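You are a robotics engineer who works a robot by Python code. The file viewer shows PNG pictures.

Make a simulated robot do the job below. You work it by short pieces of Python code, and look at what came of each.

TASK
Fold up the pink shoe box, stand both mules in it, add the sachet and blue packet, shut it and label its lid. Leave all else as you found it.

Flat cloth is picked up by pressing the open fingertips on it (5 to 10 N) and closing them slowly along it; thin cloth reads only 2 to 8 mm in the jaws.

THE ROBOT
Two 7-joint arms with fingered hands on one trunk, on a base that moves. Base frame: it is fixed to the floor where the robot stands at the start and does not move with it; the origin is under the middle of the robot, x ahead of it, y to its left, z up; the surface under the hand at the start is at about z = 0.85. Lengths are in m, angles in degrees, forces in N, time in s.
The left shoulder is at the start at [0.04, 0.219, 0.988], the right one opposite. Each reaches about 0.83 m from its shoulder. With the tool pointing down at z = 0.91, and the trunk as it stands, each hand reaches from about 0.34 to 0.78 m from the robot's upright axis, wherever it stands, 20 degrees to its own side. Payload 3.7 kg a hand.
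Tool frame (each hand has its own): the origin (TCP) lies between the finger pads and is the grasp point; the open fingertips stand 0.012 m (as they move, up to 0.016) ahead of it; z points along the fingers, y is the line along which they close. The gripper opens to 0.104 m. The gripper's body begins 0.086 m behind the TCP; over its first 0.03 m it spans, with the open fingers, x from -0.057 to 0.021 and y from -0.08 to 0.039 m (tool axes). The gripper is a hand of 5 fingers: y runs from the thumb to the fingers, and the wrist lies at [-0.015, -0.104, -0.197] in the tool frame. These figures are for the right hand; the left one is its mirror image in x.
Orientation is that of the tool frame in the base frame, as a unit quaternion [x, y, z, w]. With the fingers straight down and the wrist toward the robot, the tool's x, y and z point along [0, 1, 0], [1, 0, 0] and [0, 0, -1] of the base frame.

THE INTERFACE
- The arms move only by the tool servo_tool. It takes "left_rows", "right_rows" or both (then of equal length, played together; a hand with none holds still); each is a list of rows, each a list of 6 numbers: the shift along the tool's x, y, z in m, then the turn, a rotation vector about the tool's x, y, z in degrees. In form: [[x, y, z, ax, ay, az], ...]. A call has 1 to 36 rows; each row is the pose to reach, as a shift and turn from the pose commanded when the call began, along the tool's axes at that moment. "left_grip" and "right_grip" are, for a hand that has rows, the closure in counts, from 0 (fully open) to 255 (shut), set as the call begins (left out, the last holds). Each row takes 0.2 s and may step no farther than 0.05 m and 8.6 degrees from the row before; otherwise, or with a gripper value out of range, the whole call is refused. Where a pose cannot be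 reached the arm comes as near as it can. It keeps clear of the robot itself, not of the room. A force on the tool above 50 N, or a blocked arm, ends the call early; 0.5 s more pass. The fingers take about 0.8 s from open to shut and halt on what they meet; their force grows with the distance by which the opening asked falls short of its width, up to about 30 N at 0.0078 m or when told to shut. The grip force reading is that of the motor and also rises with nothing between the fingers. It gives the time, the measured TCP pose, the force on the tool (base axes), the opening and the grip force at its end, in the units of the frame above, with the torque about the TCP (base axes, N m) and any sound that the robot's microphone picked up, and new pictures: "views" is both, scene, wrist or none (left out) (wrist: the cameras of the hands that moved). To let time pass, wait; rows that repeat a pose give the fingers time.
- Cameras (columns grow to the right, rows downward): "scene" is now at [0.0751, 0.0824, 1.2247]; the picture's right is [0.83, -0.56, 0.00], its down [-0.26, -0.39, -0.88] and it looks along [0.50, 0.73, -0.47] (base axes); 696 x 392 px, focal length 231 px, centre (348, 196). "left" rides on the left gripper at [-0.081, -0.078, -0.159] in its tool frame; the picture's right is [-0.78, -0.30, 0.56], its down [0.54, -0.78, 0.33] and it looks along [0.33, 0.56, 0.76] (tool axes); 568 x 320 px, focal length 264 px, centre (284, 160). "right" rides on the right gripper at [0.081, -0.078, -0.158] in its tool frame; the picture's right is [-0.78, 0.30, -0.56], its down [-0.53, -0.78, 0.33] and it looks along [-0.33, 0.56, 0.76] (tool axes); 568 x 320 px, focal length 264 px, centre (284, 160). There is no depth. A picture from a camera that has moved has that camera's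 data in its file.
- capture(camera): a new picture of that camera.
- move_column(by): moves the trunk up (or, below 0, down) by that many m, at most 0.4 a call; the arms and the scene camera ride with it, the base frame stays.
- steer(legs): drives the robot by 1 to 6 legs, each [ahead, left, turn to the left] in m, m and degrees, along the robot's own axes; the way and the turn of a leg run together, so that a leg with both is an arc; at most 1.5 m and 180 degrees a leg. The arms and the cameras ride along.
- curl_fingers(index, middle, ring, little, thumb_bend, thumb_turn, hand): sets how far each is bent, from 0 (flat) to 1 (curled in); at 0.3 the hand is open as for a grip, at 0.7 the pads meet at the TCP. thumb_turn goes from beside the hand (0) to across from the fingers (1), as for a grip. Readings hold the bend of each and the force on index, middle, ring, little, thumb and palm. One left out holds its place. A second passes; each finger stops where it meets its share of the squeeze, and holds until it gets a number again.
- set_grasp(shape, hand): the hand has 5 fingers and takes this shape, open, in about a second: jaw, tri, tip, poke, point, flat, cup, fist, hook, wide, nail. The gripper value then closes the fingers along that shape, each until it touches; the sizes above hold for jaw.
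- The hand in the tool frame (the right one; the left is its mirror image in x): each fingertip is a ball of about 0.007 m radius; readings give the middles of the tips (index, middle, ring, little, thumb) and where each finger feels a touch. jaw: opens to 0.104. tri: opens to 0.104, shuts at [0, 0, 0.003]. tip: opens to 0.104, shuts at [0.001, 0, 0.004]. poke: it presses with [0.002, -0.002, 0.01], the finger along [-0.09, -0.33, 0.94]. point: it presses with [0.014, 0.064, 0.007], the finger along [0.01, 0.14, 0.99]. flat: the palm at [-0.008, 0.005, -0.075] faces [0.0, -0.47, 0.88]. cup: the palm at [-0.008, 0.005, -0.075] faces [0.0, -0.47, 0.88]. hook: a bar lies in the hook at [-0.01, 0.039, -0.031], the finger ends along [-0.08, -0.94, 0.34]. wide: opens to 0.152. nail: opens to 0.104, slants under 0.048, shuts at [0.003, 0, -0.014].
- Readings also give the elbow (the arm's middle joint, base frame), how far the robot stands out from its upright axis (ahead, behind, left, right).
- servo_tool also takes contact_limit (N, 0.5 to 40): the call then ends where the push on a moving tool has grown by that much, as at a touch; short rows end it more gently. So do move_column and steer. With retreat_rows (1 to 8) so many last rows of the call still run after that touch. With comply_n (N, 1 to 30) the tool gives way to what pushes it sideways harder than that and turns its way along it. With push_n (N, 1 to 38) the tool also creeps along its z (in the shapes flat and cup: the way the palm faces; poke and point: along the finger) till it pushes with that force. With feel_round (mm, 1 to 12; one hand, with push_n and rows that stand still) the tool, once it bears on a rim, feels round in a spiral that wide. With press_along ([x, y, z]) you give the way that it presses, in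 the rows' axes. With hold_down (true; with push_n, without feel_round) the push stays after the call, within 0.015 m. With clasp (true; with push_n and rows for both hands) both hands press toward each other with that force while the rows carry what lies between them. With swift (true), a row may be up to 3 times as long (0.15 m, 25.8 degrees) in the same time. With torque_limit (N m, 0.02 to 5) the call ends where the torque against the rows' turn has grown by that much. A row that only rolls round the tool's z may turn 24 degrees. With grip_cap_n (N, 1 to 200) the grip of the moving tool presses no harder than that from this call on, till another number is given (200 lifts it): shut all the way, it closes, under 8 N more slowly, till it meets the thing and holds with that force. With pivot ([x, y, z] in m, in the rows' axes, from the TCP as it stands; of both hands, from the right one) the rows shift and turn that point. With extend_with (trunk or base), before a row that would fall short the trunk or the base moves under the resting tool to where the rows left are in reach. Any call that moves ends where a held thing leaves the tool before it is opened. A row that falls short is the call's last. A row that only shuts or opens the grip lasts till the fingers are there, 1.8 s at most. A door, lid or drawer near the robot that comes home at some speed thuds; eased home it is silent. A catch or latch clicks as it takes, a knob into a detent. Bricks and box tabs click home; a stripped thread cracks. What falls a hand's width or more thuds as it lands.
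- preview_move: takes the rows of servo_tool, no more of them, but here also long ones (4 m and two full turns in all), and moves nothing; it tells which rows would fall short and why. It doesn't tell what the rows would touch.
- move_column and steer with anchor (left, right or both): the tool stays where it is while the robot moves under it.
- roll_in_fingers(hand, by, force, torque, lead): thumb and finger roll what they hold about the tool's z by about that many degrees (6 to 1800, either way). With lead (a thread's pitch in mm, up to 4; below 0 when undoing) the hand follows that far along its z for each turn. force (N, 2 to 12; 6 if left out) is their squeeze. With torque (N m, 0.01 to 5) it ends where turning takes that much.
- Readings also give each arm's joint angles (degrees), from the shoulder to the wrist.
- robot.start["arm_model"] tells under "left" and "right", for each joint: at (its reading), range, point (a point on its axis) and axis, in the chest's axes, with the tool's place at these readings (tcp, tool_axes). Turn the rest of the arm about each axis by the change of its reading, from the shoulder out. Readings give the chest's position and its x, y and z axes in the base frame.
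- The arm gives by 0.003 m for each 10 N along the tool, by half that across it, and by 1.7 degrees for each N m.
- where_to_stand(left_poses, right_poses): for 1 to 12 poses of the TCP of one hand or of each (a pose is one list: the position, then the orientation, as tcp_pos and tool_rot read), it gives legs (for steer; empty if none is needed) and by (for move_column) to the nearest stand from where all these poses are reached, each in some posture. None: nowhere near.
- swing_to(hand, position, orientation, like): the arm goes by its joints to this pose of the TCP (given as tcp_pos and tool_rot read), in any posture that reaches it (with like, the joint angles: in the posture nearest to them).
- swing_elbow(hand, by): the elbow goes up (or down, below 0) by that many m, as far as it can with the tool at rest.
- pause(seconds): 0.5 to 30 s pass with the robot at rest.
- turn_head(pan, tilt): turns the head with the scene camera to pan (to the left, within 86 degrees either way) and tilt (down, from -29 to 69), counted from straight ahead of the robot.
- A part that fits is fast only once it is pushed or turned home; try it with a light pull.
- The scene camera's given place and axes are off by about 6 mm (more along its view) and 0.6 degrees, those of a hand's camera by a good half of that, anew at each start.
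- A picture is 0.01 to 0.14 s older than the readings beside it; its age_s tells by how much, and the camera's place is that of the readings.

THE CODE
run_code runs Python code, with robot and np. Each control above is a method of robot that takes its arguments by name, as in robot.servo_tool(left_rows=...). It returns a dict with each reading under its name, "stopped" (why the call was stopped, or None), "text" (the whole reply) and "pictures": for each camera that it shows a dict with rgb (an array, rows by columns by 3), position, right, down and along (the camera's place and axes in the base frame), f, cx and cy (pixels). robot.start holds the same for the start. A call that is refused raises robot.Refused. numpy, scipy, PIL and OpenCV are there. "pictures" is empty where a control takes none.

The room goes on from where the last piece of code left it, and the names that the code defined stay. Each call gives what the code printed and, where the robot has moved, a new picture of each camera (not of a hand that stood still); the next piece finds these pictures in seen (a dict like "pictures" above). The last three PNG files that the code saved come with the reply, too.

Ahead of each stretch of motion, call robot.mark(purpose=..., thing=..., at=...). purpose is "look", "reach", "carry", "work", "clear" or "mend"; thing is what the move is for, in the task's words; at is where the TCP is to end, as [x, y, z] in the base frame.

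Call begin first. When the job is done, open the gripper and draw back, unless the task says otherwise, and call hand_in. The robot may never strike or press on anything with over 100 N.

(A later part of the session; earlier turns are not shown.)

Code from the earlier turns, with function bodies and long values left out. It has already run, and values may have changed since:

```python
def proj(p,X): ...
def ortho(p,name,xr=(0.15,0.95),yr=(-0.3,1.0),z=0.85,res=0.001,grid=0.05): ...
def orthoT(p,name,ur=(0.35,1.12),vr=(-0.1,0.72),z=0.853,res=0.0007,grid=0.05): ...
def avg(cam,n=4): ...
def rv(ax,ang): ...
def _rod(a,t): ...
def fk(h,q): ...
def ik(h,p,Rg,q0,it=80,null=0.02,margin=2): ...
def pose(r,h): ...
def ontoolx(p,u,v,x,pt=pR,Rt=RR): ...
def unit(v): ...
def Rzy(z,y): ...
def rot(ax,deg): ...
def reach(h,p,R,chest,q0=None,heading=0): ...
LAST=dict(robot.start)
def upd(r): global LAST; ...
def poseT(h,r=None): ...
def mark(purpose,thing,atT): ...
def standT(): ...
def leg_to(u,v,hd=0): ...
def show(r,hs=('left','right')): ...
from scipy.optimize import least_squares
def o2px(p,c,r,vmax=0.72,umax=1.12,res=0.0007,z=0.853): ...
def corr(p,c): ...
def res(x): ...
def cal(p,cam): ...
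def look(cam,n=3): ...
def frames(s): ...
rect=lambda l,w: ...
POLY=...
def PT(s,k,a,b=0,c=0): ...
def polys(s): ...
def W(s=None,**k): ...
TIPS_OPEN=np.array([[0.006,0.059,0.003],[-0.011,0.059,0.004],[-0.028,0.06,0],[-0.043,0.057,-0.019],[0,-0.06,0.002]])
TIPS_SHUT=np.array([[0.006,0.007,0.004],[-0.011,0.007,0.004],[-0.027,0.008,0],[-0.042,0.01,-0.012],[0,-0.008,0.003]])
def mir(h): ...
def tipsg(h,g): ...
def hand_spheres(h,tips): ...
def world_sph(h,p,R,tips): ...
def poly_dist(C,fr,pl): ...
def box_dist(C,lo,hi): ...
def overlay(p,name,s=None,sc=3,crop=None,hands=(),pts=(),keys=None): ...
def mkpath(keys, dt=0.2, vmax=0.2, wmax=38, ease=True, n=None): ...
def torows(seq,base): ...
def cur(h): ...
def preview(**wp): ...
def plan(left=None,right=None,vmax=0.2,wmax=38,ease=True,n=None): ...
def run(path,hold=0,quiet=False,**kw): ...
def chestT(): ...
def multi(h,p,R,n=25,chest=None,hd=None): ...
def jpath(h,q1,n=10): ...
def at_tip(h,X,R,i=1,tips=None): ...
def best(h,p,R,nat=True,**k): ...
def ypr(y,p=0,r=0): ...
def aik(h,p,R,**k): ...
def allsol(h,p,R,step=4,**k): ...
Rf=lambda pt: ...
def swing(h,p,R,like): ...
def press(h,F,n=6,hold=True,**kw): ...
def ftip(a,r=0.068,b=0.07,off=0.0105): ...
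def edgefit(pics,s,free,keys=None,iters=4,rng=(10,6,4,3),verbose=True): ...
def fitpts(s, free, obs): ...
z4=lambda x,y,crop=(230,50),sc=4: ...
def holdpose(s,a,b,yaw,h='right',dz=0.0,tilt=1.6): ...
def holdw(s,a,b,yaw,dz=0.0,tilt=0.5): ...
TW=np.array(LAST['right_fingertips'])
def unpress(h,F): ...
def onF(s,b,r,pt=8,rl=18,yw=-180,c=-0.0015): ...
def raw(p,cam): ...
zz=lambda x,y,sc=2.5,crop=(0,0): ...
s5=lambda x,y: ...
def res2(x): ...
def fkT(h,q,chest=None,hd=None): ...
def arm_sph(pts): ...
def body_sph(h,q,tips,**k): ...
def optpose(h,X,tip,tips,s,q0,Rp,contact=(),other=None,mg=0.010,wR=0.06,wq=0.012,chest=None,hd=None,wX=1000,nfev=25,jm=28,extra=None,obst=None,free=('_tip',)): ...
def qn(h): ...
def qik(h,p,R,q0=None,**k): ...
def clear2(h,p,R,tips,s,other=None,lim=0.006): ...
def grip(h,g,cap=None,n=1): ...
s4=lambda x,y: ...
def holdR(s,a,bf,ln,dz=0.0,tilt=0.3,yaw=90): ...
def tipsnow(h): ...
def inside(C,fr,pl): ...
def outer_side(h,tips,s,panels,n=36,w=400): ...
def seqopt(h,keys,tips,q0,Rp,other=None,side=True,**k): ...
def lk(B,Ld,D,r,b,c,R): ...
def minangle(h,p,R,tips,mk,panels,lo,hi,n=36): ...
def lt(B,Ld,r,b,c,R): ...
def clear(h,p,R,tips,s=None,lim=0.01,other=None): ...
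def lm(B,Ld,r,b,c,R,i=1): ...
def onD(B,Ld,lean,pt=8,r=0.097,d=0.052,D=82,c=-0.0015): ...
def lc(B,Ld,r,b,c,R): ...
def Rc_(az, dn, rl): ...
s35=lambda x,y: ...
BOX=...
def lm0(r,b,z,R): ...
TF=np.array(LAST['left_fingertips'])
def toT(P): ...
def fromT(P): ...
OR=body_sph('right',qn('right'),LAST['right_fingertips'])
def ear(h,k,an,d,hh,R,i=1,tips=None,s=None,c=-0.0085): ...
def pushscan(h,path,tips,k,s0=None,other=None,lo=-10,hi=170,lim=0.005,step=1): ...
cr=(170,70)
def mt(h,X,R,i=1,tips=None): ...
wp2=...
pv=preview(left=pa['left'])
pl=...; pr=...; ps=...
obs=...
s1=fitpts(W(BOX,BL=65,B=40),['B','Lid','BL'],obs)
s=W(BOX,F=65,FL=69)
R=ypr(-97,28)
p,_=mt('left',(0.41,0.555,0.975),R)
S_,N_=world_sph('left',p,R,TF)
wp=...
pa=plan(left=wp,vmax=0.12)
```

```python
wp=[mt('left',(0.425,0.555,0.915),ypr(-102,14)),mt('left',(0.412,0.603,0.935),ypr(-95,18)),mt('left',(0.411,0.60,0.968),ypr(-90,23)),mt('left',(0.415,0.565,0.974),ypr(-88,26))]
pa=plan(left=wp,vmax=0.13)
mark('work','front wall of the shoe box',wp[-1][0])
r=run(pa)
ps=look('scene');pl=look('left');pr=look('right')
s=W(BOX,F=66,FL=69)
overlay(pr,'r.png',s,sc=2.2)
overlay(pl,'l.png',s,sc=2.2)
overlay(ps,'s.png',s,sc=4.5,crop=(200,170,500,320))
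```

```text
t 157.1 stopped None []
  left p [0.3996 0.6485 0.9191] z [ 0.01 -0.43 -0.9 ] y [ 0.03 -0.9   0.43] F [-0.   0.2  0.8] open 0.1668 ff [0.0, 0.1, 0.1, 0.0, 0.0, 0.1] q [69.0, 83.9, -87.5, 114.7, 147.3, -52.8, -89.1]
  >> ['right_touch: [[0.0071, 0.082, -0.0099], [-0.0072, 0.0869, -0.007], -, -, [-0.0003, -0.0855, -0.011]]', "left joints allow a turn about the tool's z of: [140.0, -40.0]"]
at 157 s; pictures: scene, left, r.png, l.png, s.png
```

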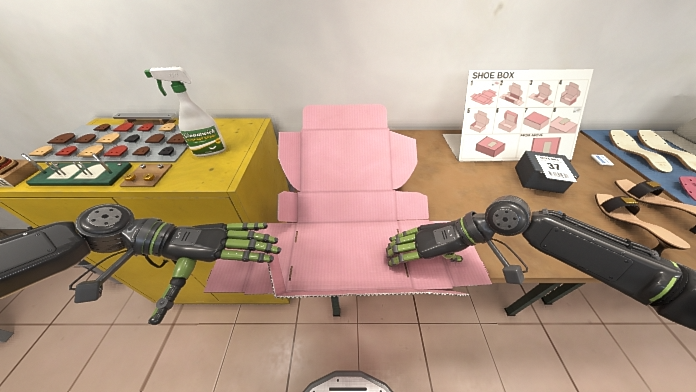

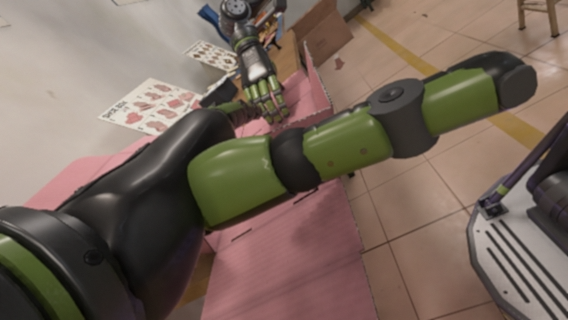

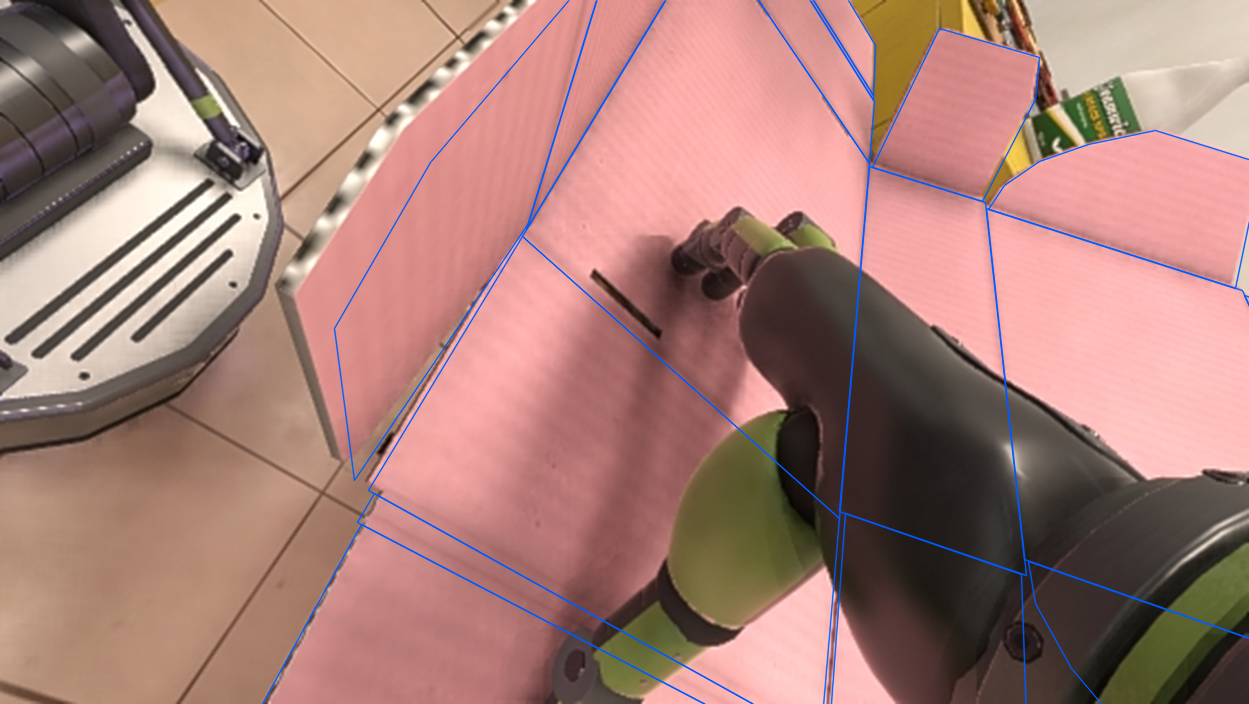

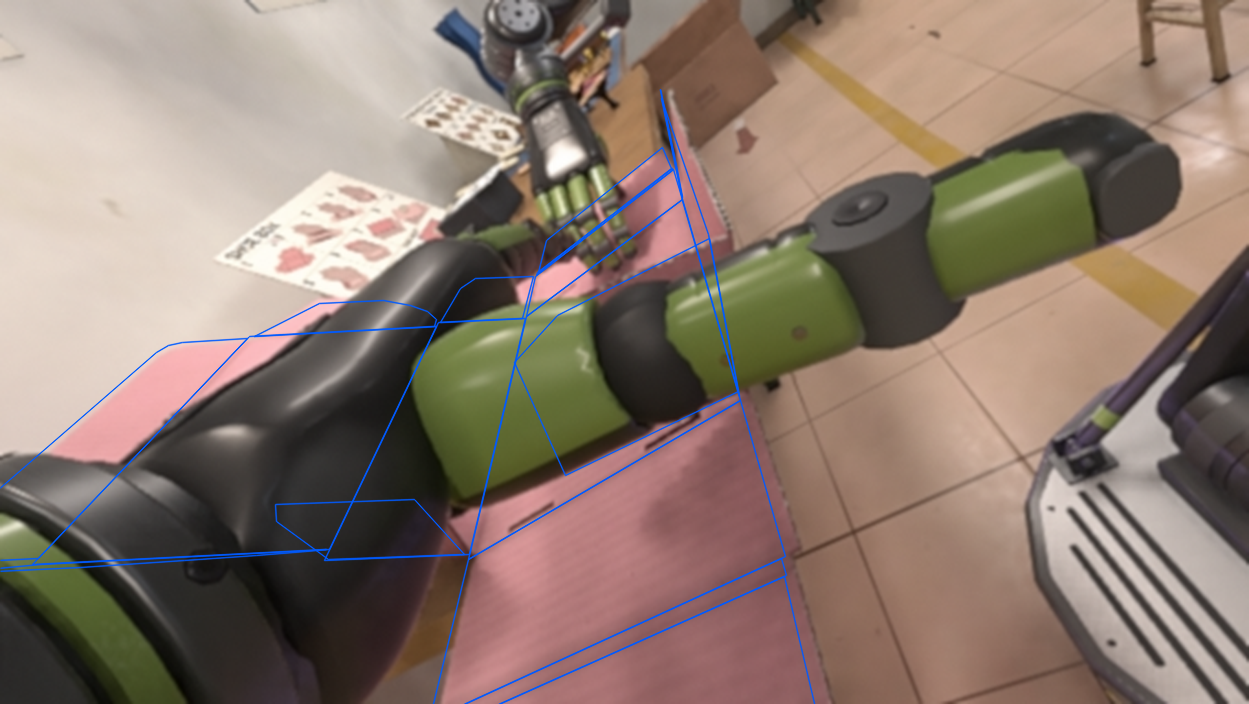

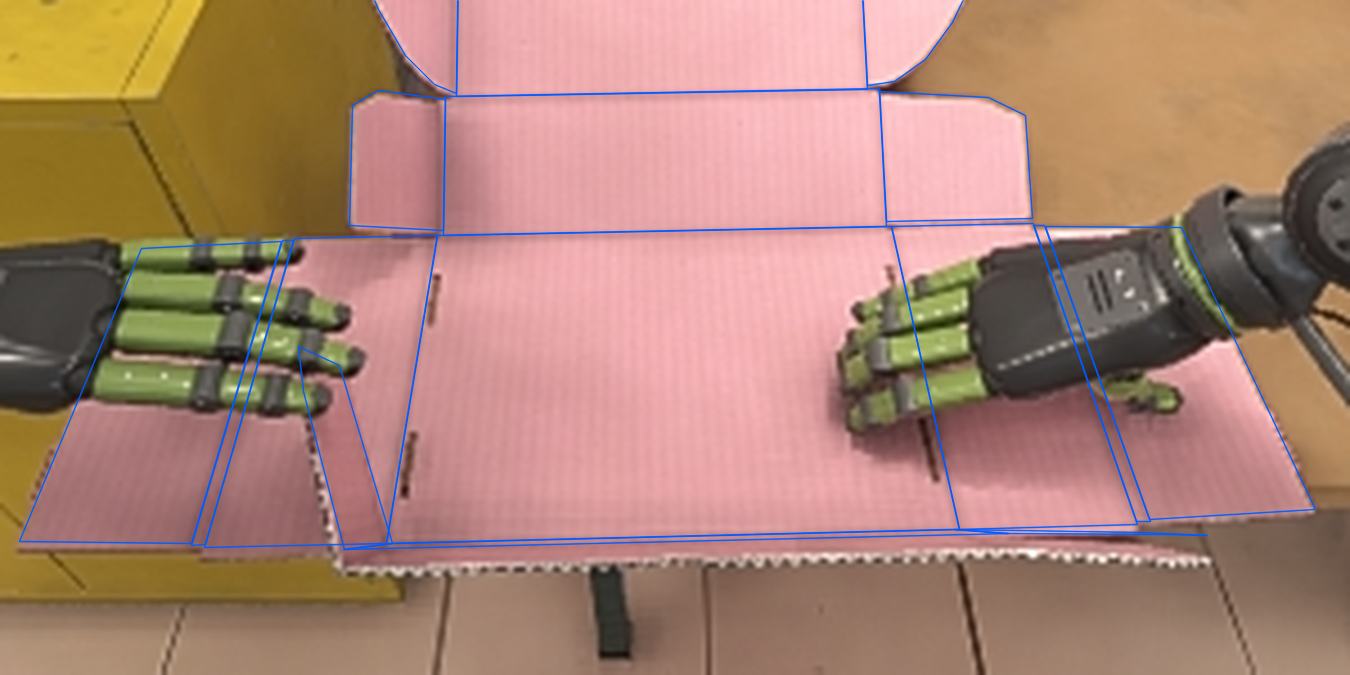

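```python
BOX.update(F=61,FL=73)
Rr=ypr(-88,27)
wp=[mt('left',(0.414,0.563,0.961),Rr),mt('left',(0.431,0.562,0.954),Rr),mt('left',(0.448,0.562,0.941),Rr)]
pa=plan(left=wp,vmax=0.05)
for p,R in pa['left']:
    a=minangle('left',p,R,TF,lambda a:W(BOX,F=a),['FL'],55,100)
    print((p+R@TF[1]).round(3),a,clear2('left',p,R,TF,W(BOX,F=max(a,61)),OR,0.005))
print(TIPS_OPEN,TIPS_SHUT,TW)
for yaw in(-90,-80,-70,-60):
  o=[]
  for pt in(30,40,50,60):
    R=ypr(yaw,pt);p,_=at_tip('left',(0.48,0.705,0.805),R,1);o.append(best('left',p,R)[:2])
  print(yaw,o)
```

```text
[0.414 0.564 0.969] 55 {}
[0.414 0.563 0.961] 62.0 {'idx_tip>FL': 1, 'mid>FL': 2, 'mid_tip>FL': 4, 'ring>FL': 5, 'ring_tip>FL': 3}
[0.42  0.562 0.958] 70.0 {'idx_tip>FL': 1, 'mid>FL': 3, 'mid_tip>FL': 4, 'ring_tip>FL': 5}
[0.43  0.562 0.954] 77.0 {'idx_tip>FL': 1, 'mid>FL': 4}
[0.438 0.562 0.95 ] 87.0 {'idx_tip>FL': 1}
[0.445 0.562 0.944] 98.0 {'idx_tip>FL': 1}
[0.448 0.562 0.941] 100.0 {'idx_tip>FL': 0}
[[ 0.006  0.059  0.003]
 [-0.011  0.059  0.004]
 [-0.028  0.06   0.   ]
 [-0.043  0.057 -0.019]
 [ 0.    -0.06   0.002]] [[ 0.006  0.007  0.004]
 [-0.011  0.007  0.004]
 [-0.027  0.008  0.   ]
 [-0.042  0.01  -0.012]
 [ 0.    -0.008  0.003]] [[ 0.0063  0.0821 -0.0138]
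 [-0.011   0.0831 -0.0132]
 [-0.0281  0.0836 -0.0178]
 [-0.0451  0.0777 -0.0377]
 [-0.0001 -0.0841 -0.0145]]
-90 [(28, array([  30.,   58.,  -43.,   61.,  135.,  -87., -110.])), (19, array([  31.,   51.,  -43.,   48.,  140.,  -96., -117.])), (8, array([  39.,   44.,  -59.,   29.,  154., -107., -127.])), (-1, None)]
-80 [(35, array([  10.,   55.,  -17.,   73.,  126.,  -80., -100.])), (27, array([  12.,   50.,  -17.,   62.,  132.,  -88., -108.])), (20, array([  18.,   47.,  -25.,   49.,  142.,  -95., -117.])), (9, array([  26.,   41.,  -35.,   30.,  151., -106., -125.]))]
-70 [(42, array([ -4.,  51.,  -1.,  83., 121., -73., -93.])), (36, array([  -2.,   47.,   -2.,   74.,  128.,  -78., -102.])), (29, array([   2.,   42.,   -3.,   63.,  134.,  -86., -110.])), (20, array([   8.,   40.,  -11.,   50.,  144.,  -94., -118.]))]
-60 [(49, array([-14.,  45.,  11.,  92., 114., -66., -85.])), (42, array([-11.,  37.,  14.,  84., 118., -73., -94.])), (36, array([  -8.,   34.,   13.,   74.,  125.,  -79., -103.])), (28, array([  -4.,   33.,    7.,   63.,  136.,  -85., -113.]))]
at 157 s; pictures: none, as the robot has not moved
```

```python
Rr=ypr(-88,27)
wp=[mt('left',(0.415,0.553,0.960),Rr),mt('left',(0.431,0.55,0.953),Rr),mt('left',(0.446,0.55,0.945),Rr)]
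pa=plan(left=wp,vmax=0.06)
for p,R in pa['left']:
    a=minangle('left',p,R,TF,lambda a:W(BOX,F=a),['FL'],55,100)
    print((p+R@TF[1]).round(3),a,clear2('left',p,R,TF,W(BOX,F=max(a,61)),OR,0.005))
mark('work','front wall of the shoe box',wp[-1][0])
r=run(pa)
ps=look('scene');pr=look('right')
s=W(BOX,F=88)
overlay(pr,'r.png',s,sc=2.2)
overlay(ps,'s.png',s,sc=4.5,crop=(200,170,500,320))
```

```text
[0.415 0.56  0.969] 55 {}
[0.415 0.554 0.962] 60.0 {'idx>FL': 3, 'idx_tip>FL': 1, 'mid>FL': 4, 'ring>FL': 4}
[0.42  0.551 0.957] 67.0 {'idx>FL': 2, 'idx_tip>FL': 1, 'mid>FL': 2, 'ring>FL': 4}
[0.432 0.55  0.953] 75.0 {'idx>FL': 1, 'idx_tip>FL': 1, 'mid>FL': 3}
[0.442 0.55  0.947] 85.0 {'idx>FL': 3, 'idx_tip>FL': 1}
[0.446 0.55  0.945] 89.0 {'idx>FL': 3, 'idx_tip>FL': 1}
t 158.8 stopped None []
  left p [0.4313 0.6343 0.8894] z [ 0.01 -0.45 -0.89] y [ 0.03 -0.89  0.45] F [0.3 0.1 1.2] open 0.1666 ff [0.4, 0.0, 0.0, 0.1, 0.0, 0.1] q [69.7, 76.1, -92.3, 107.4, 149.5, -50.3, -93.8]
  >> ['right_touch: [[0.0065, 0.082, -0.0097], [-0.0072, 0.087, -0.006], -, -, [0.001, -0.0847, -0.0098]]', "left joints allow a turn about the tool's z of: [140.0, -40.0]"]
at 159 s; pictures: scene, left, r.png, s.png
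```

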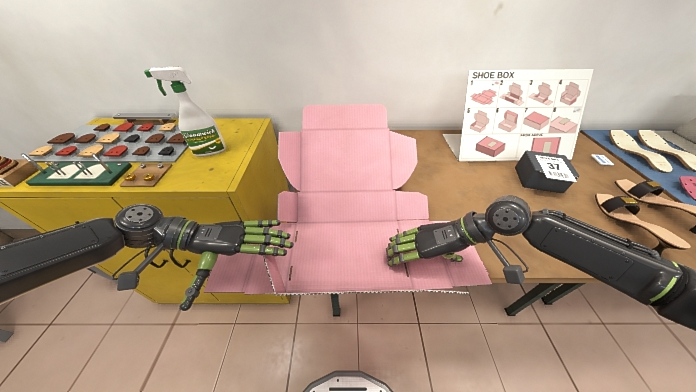

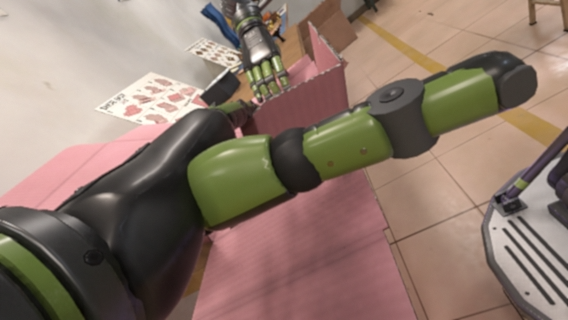

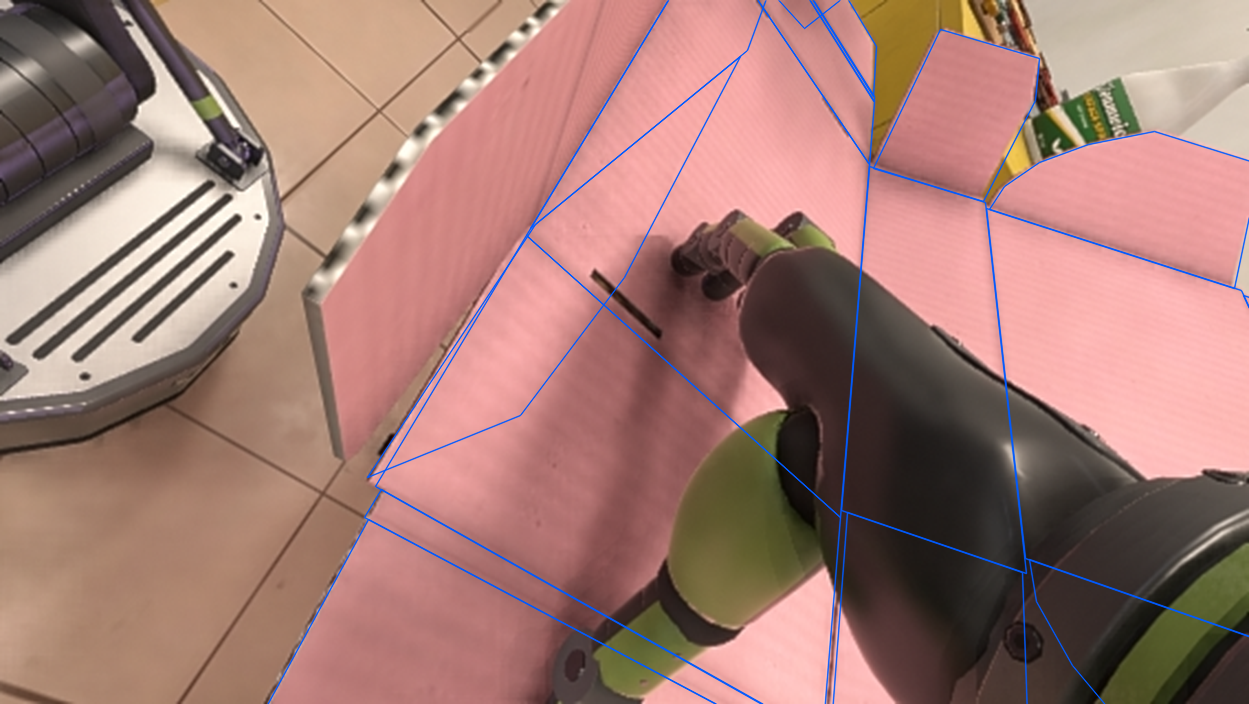

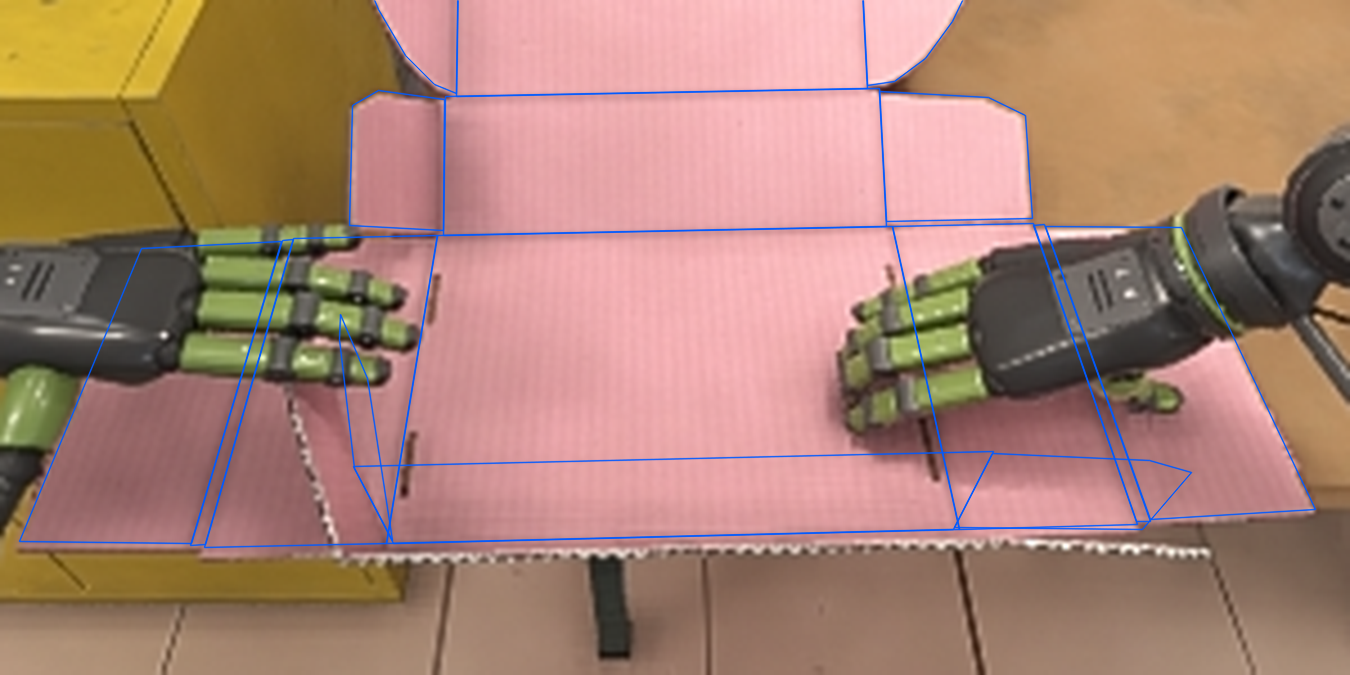

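```python
BOX.update(F=63.5,FL=63)
def side(k,S,ph,s=None,**kw):
    d={'S'+k:S,'T'+k:ph/2,'I'+k:ph/2};d.update(kw);return W(s or BOX,**d)
def onI(h,S,ph,r,a,R,tips=None,i=1,c=-0.0085,s=None):
    k=h[0].upper();return at_tip(h,PT(side(k,S,ph,s),'I'+k,r,a,c),R,i,tips)
def rollscan(h,path,tips,kap,s0=None,other=None,start=0,lim=0.004):
    k=h[0].upper();q=qn(h)
    for i,(p,R) in enumerate(path[h]):
        q2=qik(h,p,R,q);q=q if q2 is None else q2
        X=p+R@tips[1]
        if i<start:
            print(i,X.round(3),clear2(h,p,R,tips,s0 or BOX,other,0.015),None if q2 is None else q2.round(0));continue
        o=[]
        for kp in kap:
            mk_=lambda S:side(k,S,kp*S,s0)
            S=minangle(h,p,R,tips,mk_,['I'+k,'S'+k],0,135);Fm=frames(mk_(S))['I'+k]
            o.append((int(S),round(float((X-Fm[0])@Fm[1]),3)))
        c={a:b for a,b in clear2(h,p,R,tips,mk_(S),other,lim).items()}
        print(i,X.round(3),o,c,None if q2 is None else q2.round(0))
TL_=TIPS_OPEN*mir('left')
jt=lambda X,R:at_tip('left',X,R,1,TL_)
wpA=[mt('left',(0.447,0.58,0.985),ypr(-86,28))]
wpB=[jt((0.46,0.72,0.945),ypr(-80,34)),jt((0.467,0.785,0.885),ypr(-75,44)),jt((0.468,0.778,0.815),ypr(-73,50)),jt((0.468,0.735,0.80),ypr(-73,52)),jt((0.468,0.70,0.815),ypr(-73,52))]
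wpC=[onI('left',18,5,0.045,-0.01,ypr(-74,50),TL_),onI('left',40,15,0.052,-0.01,ypr(-76,45),TL_),onI('left',62,26,0.057,-0.01,ypr(-80,36),TL_),onI('left',80,37,0.06,-0.01,ypr(-84,27),TL_),onI('left',88,48,0.06,-0.01,ypr(-87,20),TL_)]
pa=plan(left=wpA+wpB+wpC,vmax=[0.15,0.22,0.22,0.18,0.15,0.12]+[0.1]*5)
rollscan('left',pa,TL_,(0.1,0.35,0.65),other=OR,start=12)
```

```text
0 [0.444 0.585 0.929] {'idx>FL': -5, 'idx_tip>FL': 1, 'mid>FL': 3, 'mid_tip>FL': 7} [ 64.  78. -84. 108. 149. -53. -92.]
1 [0.444 0.605 0.95 ] {'idx>FL': 13, 'idx_tip>FL': -7, 'mid_tip>FL': 6} [ 71.  81. -89. 108. 152. -55. -92.]
2 [0.448 0.64  0.951] {} [ 78.  84. -97. 103. 158. -59. -99.]
3 [0.455 0.689 0.949] {} [  42.   85.  -62.   95.  159.  -67. -102.]
4 [0.461 0.729 0.943] {} [  20.   83.  -39.   86.  160.  -74. -105.]
5 [0.465 0.767 0.916] {} [  11.   75.  -27.   73.  158.  -83. -108.]
6 [0.467 0.785 0.882] {} [  10.   66.  -23.   61.  154.  -90. -111.]
7 [0.468 0.784 0.845] {} [  12.   57.  -18.   52.  147.  -95. -113.]
8 [0.468 0.779 0.817] {} [  14.   49.  -12.   43.  139. -101. -116.]
9 [0.468 0.758 0.804] {} [  12.   46.  -12.   44.  139.  -99. -117.]
10 [0.468 0.73  0.8  ] {} [   8.   44.   -9.   51.  137.  -95. -115.]
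11 [0.468 0.704 0.809] {'idx>IL': 10, 'mid>IL': 13, 'ring>IL': 13, 'lit>IL': 11} [   4.   43.   -5.   60.  135.  -90. -111.]
12 [0.468 0.7   0.822] [(1, 0.035), (1, 0.035), (1, 0.035)] {'idx>IL': 2, 'mid>IL': 4, 'ring>IL': 4, 'lit>IL': 1} [   2.   43.   -2.   65.  135.  -89. -108.]
13 [0.468 0.701 0.839] [(6, 0.034), (5, 0.034), (5, 0.034)] {'idx>IL': 0, 'mid>IL': 3, 'ring>IL': 3, 'lit>IL': 1} [   1.   44.    0.   69.  134.  -88. -105.]
14 [0.469 0.703 0.859] [(12, 0.037), (11, 0.036), (10, 0.035)] {'idx>IL': 1, 'lit>IL': 3} [  -1.   44.    3.   73.  134.  -88. -101.]
15 [0.469 0.704 0.88 ] [(18, 0.041), (16, 0.041), (15, 0.04)] {'idx>IL': 1, 'idx_tip>IL': 3} [ -2.  45.   6.  76. 133. -87. -97.]
16 [0.469 0.704 0.899] [(24, 0.046), (21, 0.046), (19, 0.045)] {'idx>IL': -2, 'idx_tip>IL': -1, 'mid>IL': 2, 'mid_tip>IL': 2, 'ring>IL': 3, 'ring_tip>IL': 3} [ -2.  46.   8.  80. 133. -87. -93.]
17 [0.469 0.699 0.916] [(30, 0.048), (27, 0.048), (25, 0.047)] {'idx>IL': 2, 'idx_tip>IL': 1, 'mid_tip>IL': 4} [ -2.  46.  10.  84. 131. -86. -89.]
18 [0.47  0.69  0.934] [(37, 0.049), (33, 0.049), (30, 0.05)] {'idx>IL': 2, 'idx_tip>IL': -2, 'mid_tip>IL': 1, 'ring_tip>IL': 3} [ -3.  50.   9.  88. 133. -83. -87.]
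19 [0.47  0.68  0.949] [(43, 0.051), (40, 0.051), (36, 0.052)] {'idx_tip>IL': -1, 'mid_tip>IL': 2} [ -2.  50.  10.  92. 131. -82. -82.]
20 [0.47  0.669 0.963] [(50, 0.053), (46, 0.052), (41, 0.054)] {'idx_tip>IL': -1, 'mid_tip>IL': 2} [ -1.  50.  11.  95. 129. -82. -77.]
21 [0.47  0.655 0.976] [(57, 0.054), (52, 0.054), (47, 0.056)] {'idx_tip>IL': 0, 'mid_tip>IL': 2} [  2.  50.  11.  99. 125. -82. -72.]
22 [0.471 0.638 0.988] [(64, 0.055), (58, 0.056), (53, 0.058)] {'idx_tip>IL': 1, 'mid_tip>IL': 3} [  5.  49.  10. 102. 122. -83. -66.]
23 [0.471 0.621 0.995] [(71, 0.055), (64, 0.056), (58, 0.06)] {'idx_tip>IL': 0, 'mid_tip>IL': 2} [  9.  48.   8. 105. 118. -83. -61.]
24 [0.471 0.602 1.001] [(78, 0.055), (71, 0.056), (63, 0.062)] {'idx_tip>IL': -2, 'mid_tip>IL': 0} [ 13.  47.   6. 108. 115. -85. -56.]
25 [0.472 0.582 1.005] [(85, 0.056), (77, 0.058), (69, 0.064)] {'idx_tip>IL': 0, 'mid_tip>IL': 1} [ 18.  50.  -1. 110. 114. -81. -53.]
26 [0.472 0.562 1.005] [(92, 0.055), (84, 0.057), (75, 0.065)] {'idx_tip>IL': 1, 'mid_tip>IL': 1} [ 23.  47.  -5. 111. 110. -83. -49.]
27 [0.473 0.541 0.999] [(100, 0.052), (91, 0.056), (81, 0.065)] {'idx_tip>IL': 0, 'mid_tip>IL': -1, 'ring_tip>IL': 3} [ 30.  49. -14. 112. 108. -82. -46.]
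28 [0.473 0.531 0.996] [(103, 0.052), (94, 0.055), (84, 0.065)] {'idx_tip>IL': 0, 'mid_tip>IL': -1, 'ring_tip>IL': 3} [ 33.  47. -16. 112. 105. -83. -44.]
at 159 s; pictures: none, as the robot has not moved
```

```python
wpA=[mt('left',(0.447,0.585,0.975),ypr(-85,26)),mt('left',(0.45,0.63,0.985),ypr(-80,25))]
paA=plan(left=wpA,vmax=0.18)
mark('reach','left side wall of the shoe box',jt((0.468,0.70,0.815),ypr(-70,52))[0])
r=run(paA)
wpB=[jt((0.46,0.745,0.935),ypr(-72,32)),jt((0.467,0.785,0.88),ypr(-69,43)),jt((0.468,0.778,0.815),ypr(-68,50)),jt((0.468,0.735,0.80),ypr(-69,52)),jt((0.468,0.70,0.815),ypr(-70,52))]
wpC=[onI('left',18,5,0.046,-0.01,ypr(-72,50),TL_),onI('left',40,15,0.054,-0.01,ypr(-75,45),TL_),onI('left',62,26,0.059,-0.01,ypr(-80,36),TL_),onI('left',77,35,0.061,-0.01,ypr(-84,28),TL_),onI('left',84,42,0.061,-0.01,ypr(-86,23),TL_)]
pa=plan(left=wpB+wpC,vmax=[0.22,0.2,0.16,0.14,0.12]+[0.11]*5)
pv=preview(left=pa['left']);print(len(pa['left']))
if 'every row is in reach' in pv['text']:
    mark('work','left side wall of the shoe box',wpC[-1][0])
    r=run(pa,left_grip=0)
ps=look('scene');pl=look('left');pr=look('right')
s=side('L',84,42,FL=90,BL=90)
overlay(pr,'r.png',s,sc=2.2)
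overlay(pl,'l.png',s,sc=2.2)
overlay(ps,'s.png',s,sc=4.5,crop=(200,130,500,320))
```

```text
t 161.0 stopped None []
  left p [0.4236 0.7121 0.9324] z [ 0.07 -0.41 -0.91] y [ 0.16 -0.89  0.42] F [ 0.8 -0.2 -0.4] open 0.1666 ff [0.0, 0.0, 0.1, 0.0, 0.0, 0.0] q [72.0, 88.9, -87.9, 107.7, 150.3, -57.1, -89.9]
  >> ['right_touch: [[0.0067, 0.083, -0.0093], [-0.007, 0.0868, -0.006], -, -, [0.0, -0.0845, -0.0109]]', "left joints allow a turn about the tool's z of: [140.0, -50.0]"]
every row is in reach
left fingertips at the last pose, as now bent (base frame): [[0.193, 0.67, 1.032], [0.212, 0.667, 1.035], [0.227, 0.686, 1.036], [0.241, 0.718, 1.05], [0.031, 0.751, 1.049]]
24
t 169.0 stopped None []
  left p [0.4588 0.6012 0.9855] z [ 0.02 -0.38 -0.92] y [ 0.06 -0.92  0.38] F [0.7 1.5 1.8] open 0.0957 ff [0.0, 1.7, 0.0, 0.0, 0.1, 0.0] q [32.3, 53.2, -17.7, 111.9, 111.6, -77.9, -46.7]
  >> ['left_touch: [-, [0.0075, 0.0615, 0.0114], -, -, -]', 'right_touch: [[0.0075, 0.0831, -0.0089], [-0.007, 0.0869, -0.0067], -, -, [0.0001, -0.0853, -0.0109]]', "left joints allow a turn about the tool's z of: [150.0, -180.0]"]
at 174 s; pictures: scene, left, r.png, l.png, s.png
```

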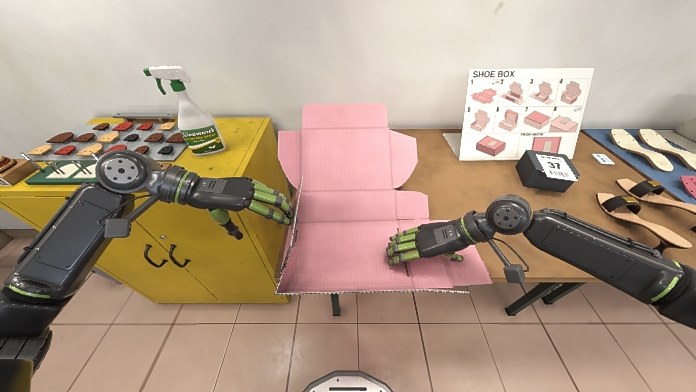

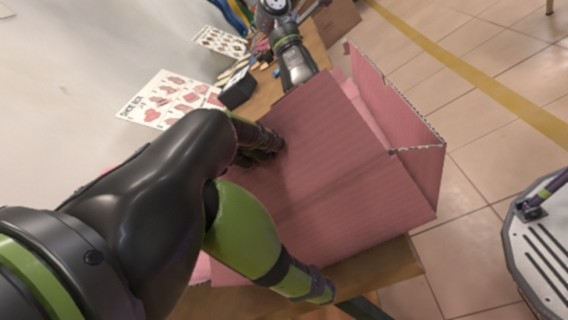

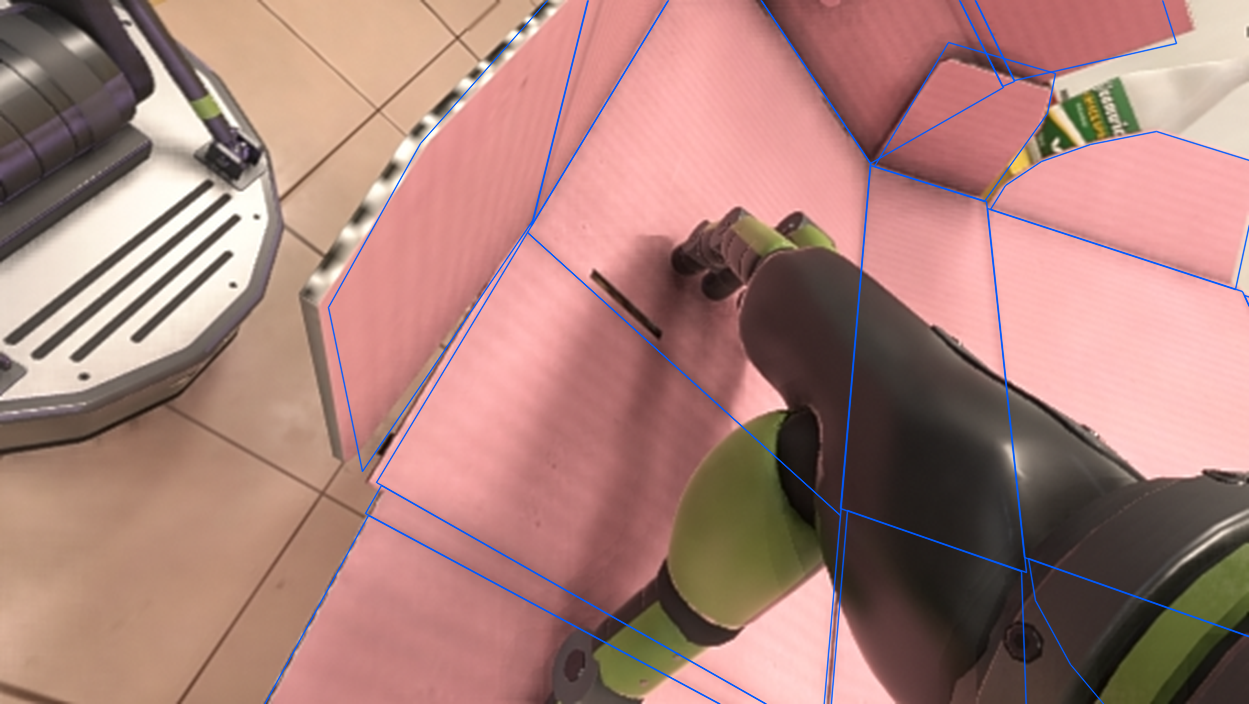

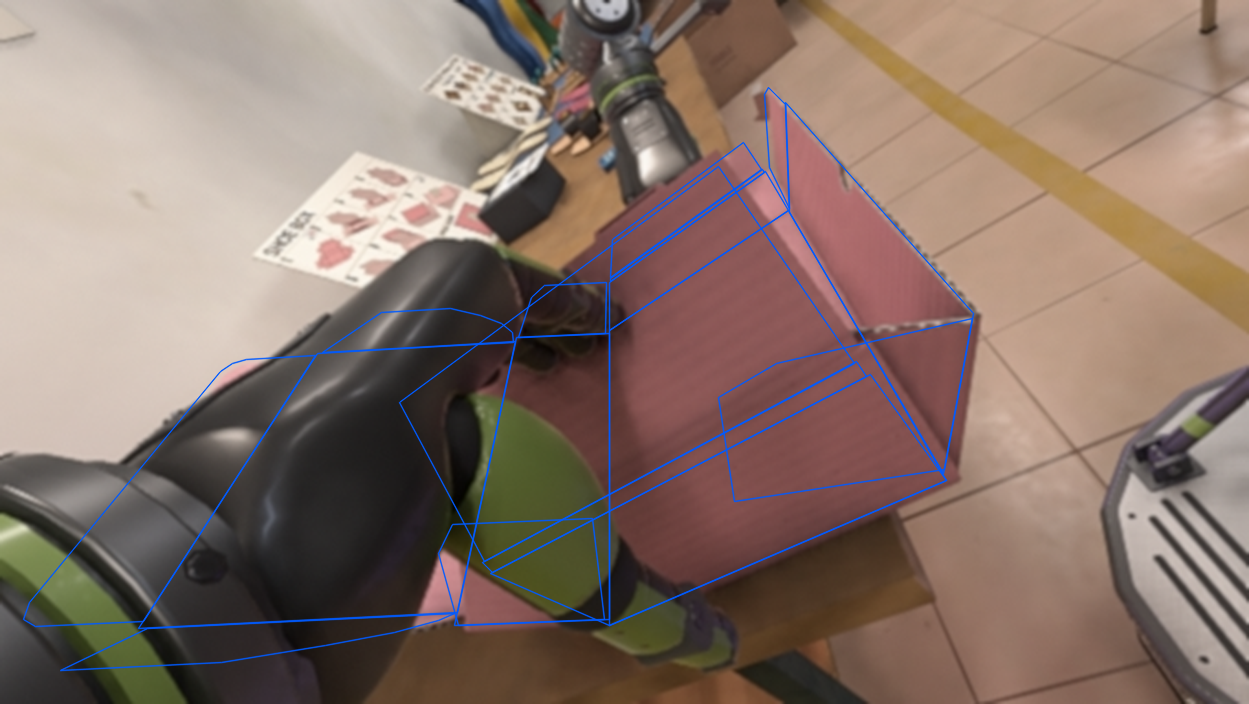

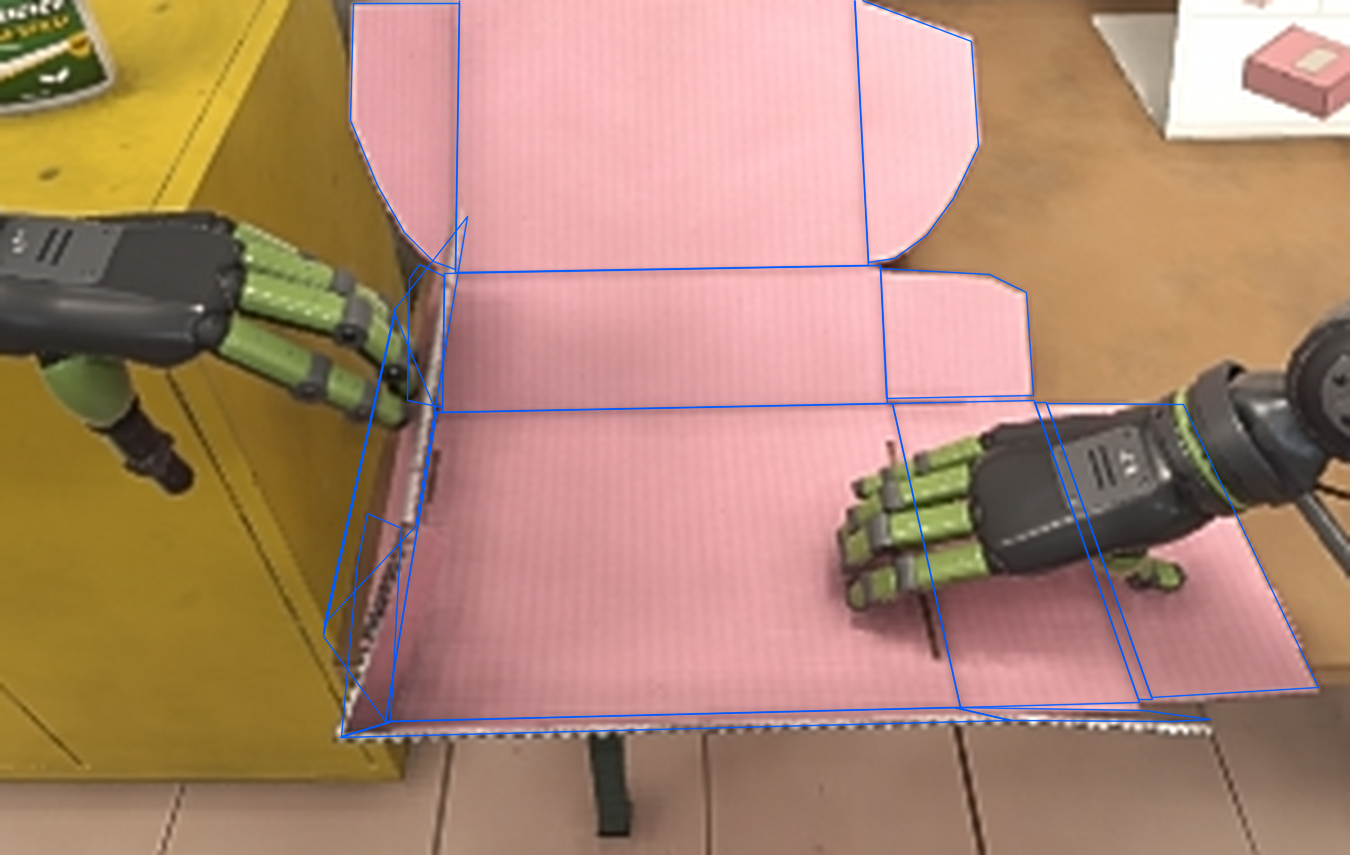

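```python
overlay(pl,'l.png',None,sc=4,crop=(200,30,500,310))
overlay(pr,'r.png',None,sc=5,crop=(320,0,568,130))
overlay(ps,'s.png',None,sc=7,crop=(240,160,360,305))
print(LAST['left_fingertips'],LAST['left_bend'])
```

```text
[[-0.0069, 0.0557, 0.0045], [0.0113, 0.0578, 0.0046], [0.0266, 0.06, 0.0001], [0.0429, 0.0545, -0.0184], [0.0001, -0.0592, 0.0014]] [0.32, 0.31, 0.3, 0.32, 0.35, 0.97]
at 174 s; pictures: l.png, r.png, s.png
```

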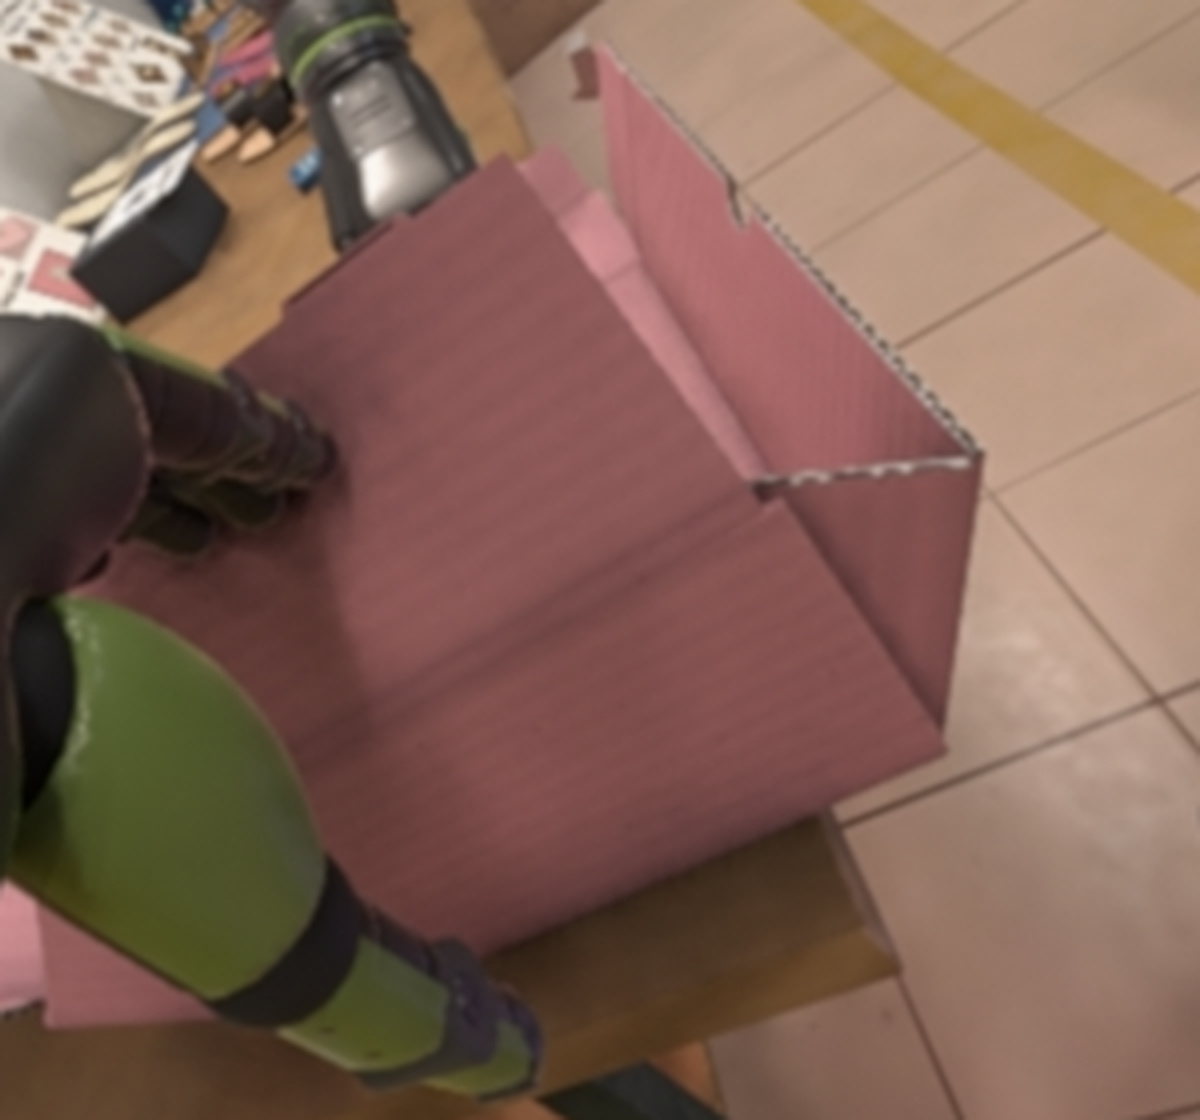

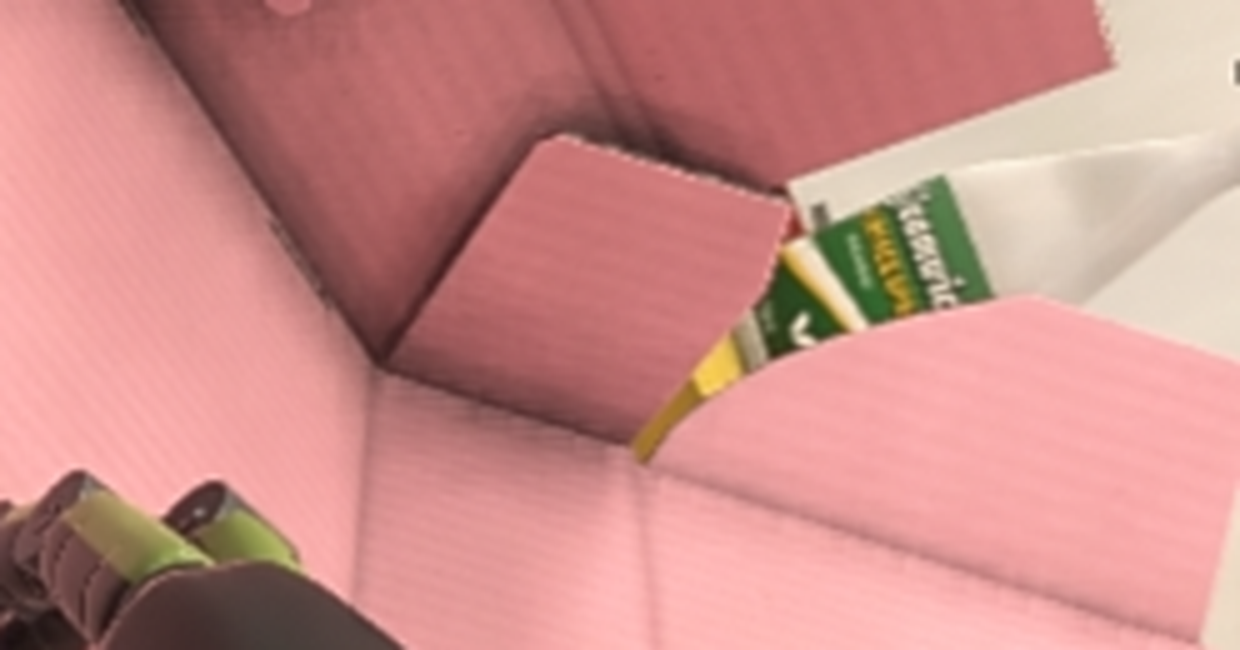

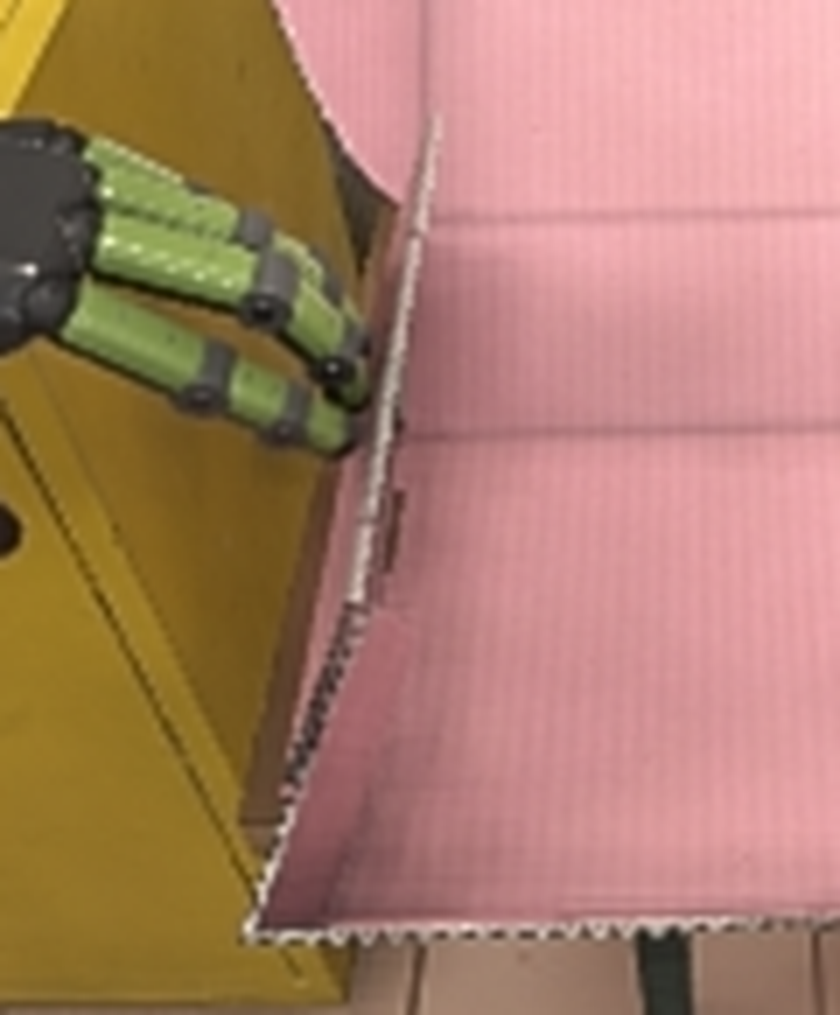

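```python
def fit2(s,free,obs,tie=None):
    def f(x):
        s2=W(s,**dict(zip(free,x)))
        if tie:s2.update(tie(s2))
        return s2
    def rs(x):
        s2=f(x);o=[]
        for p,px,k,ab in obs:
            if len(ab)<=3:o+=list(proj(p,fromT(PT(s2,k,*ab)))-px)
            else:
                A=proj(p,fromT(PT(s2,k,*ab[:2])));B_=proj(p,fromT(PT(s2,k,*ab[2:])));d=unit(B_-A);e=np.array(px)-A;o.append(d[0]*e[1]-d[1]*e[0])
        return np.array(o)
    so=least_squares(rs,[s[k] for k in free],x_scale=[0.001 if k in('u','v','z') else 0.5 for k in free]);s2=f([float(x) for x in so.x])
    print({k:round(s2[k],4) for k in free},'res',so.fun.round(1));return s2
cl,cR,cs=(200,30),(320,0),(240,160)
obs=[(pl,zz(512,157,4,cl),'IL',(0.0855,-0.091)),(pl,zz(783,500,4,cl),'SL',(0.0895,-0.0965)),(pl,zz(946,749,4,cl),'SL',(0,-0.0965)),
(pr,zz(1113,66,5,cR),'IL',(0.0855,0.091)),(ps,zz(436,115,7,cs),'IL',(0.0855,0.091)),(ps,zz(357,603,7,cs),'IL',(0.0855,-0.091)),(ps,zz(292,787,7,cs),'SL',(0.0895,-0.0965)),
(pr,zz(557,135,5,cR),'BL',(0.093,0.003)),(pr,zz(792,207,5,cR),'BL',(0.093,0.069)),(ps,zz(412,625,7,cs),'FL',(0.093,0.003)),(ps,zz(252,935,7,cs),'F',(0.088,0.139)),(pl,zz(980,453,4,cl),'F',(0.088,0.139))]
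s1=fit2(side('L',95,20,FL=100,BL=100),['SL','TL','FL','BL','F','B'],obs,tie=lambda s:{'IL':s['TL']})
p,R=poseT('left');X=p+R@np.array(LAST['left_fingertips'][1]);Fm=frames(s1)['IL'];print(X,(X-Fm[0])@Fm[1],(X-Fm[0])@Fm[2],(X-Fm[0])@Fm[3])
```

```text
{'SL': 91.6872, 'TL': 12.4535, 'FL': 104.5793, 'BL': 101.5675, 'F': 62.5119, 'B': 36.5236} res [-6.8 -1.3 -5.6  5.2 -6.2  0.8  1.6  2.1  1.1 -1.1  0.4 -1.6 -3.8 -1.3 -0.9 -0.1  1.9  0.1  0.2 -0.9 -0.5  1.1 -0.7 -1. ]
[0.4737 0.547  1.0034] 0.05646663299519084 -0.00903699070386363 -0.009391703368756665
at 174 s; pictures: none, as the robot has not moved
```

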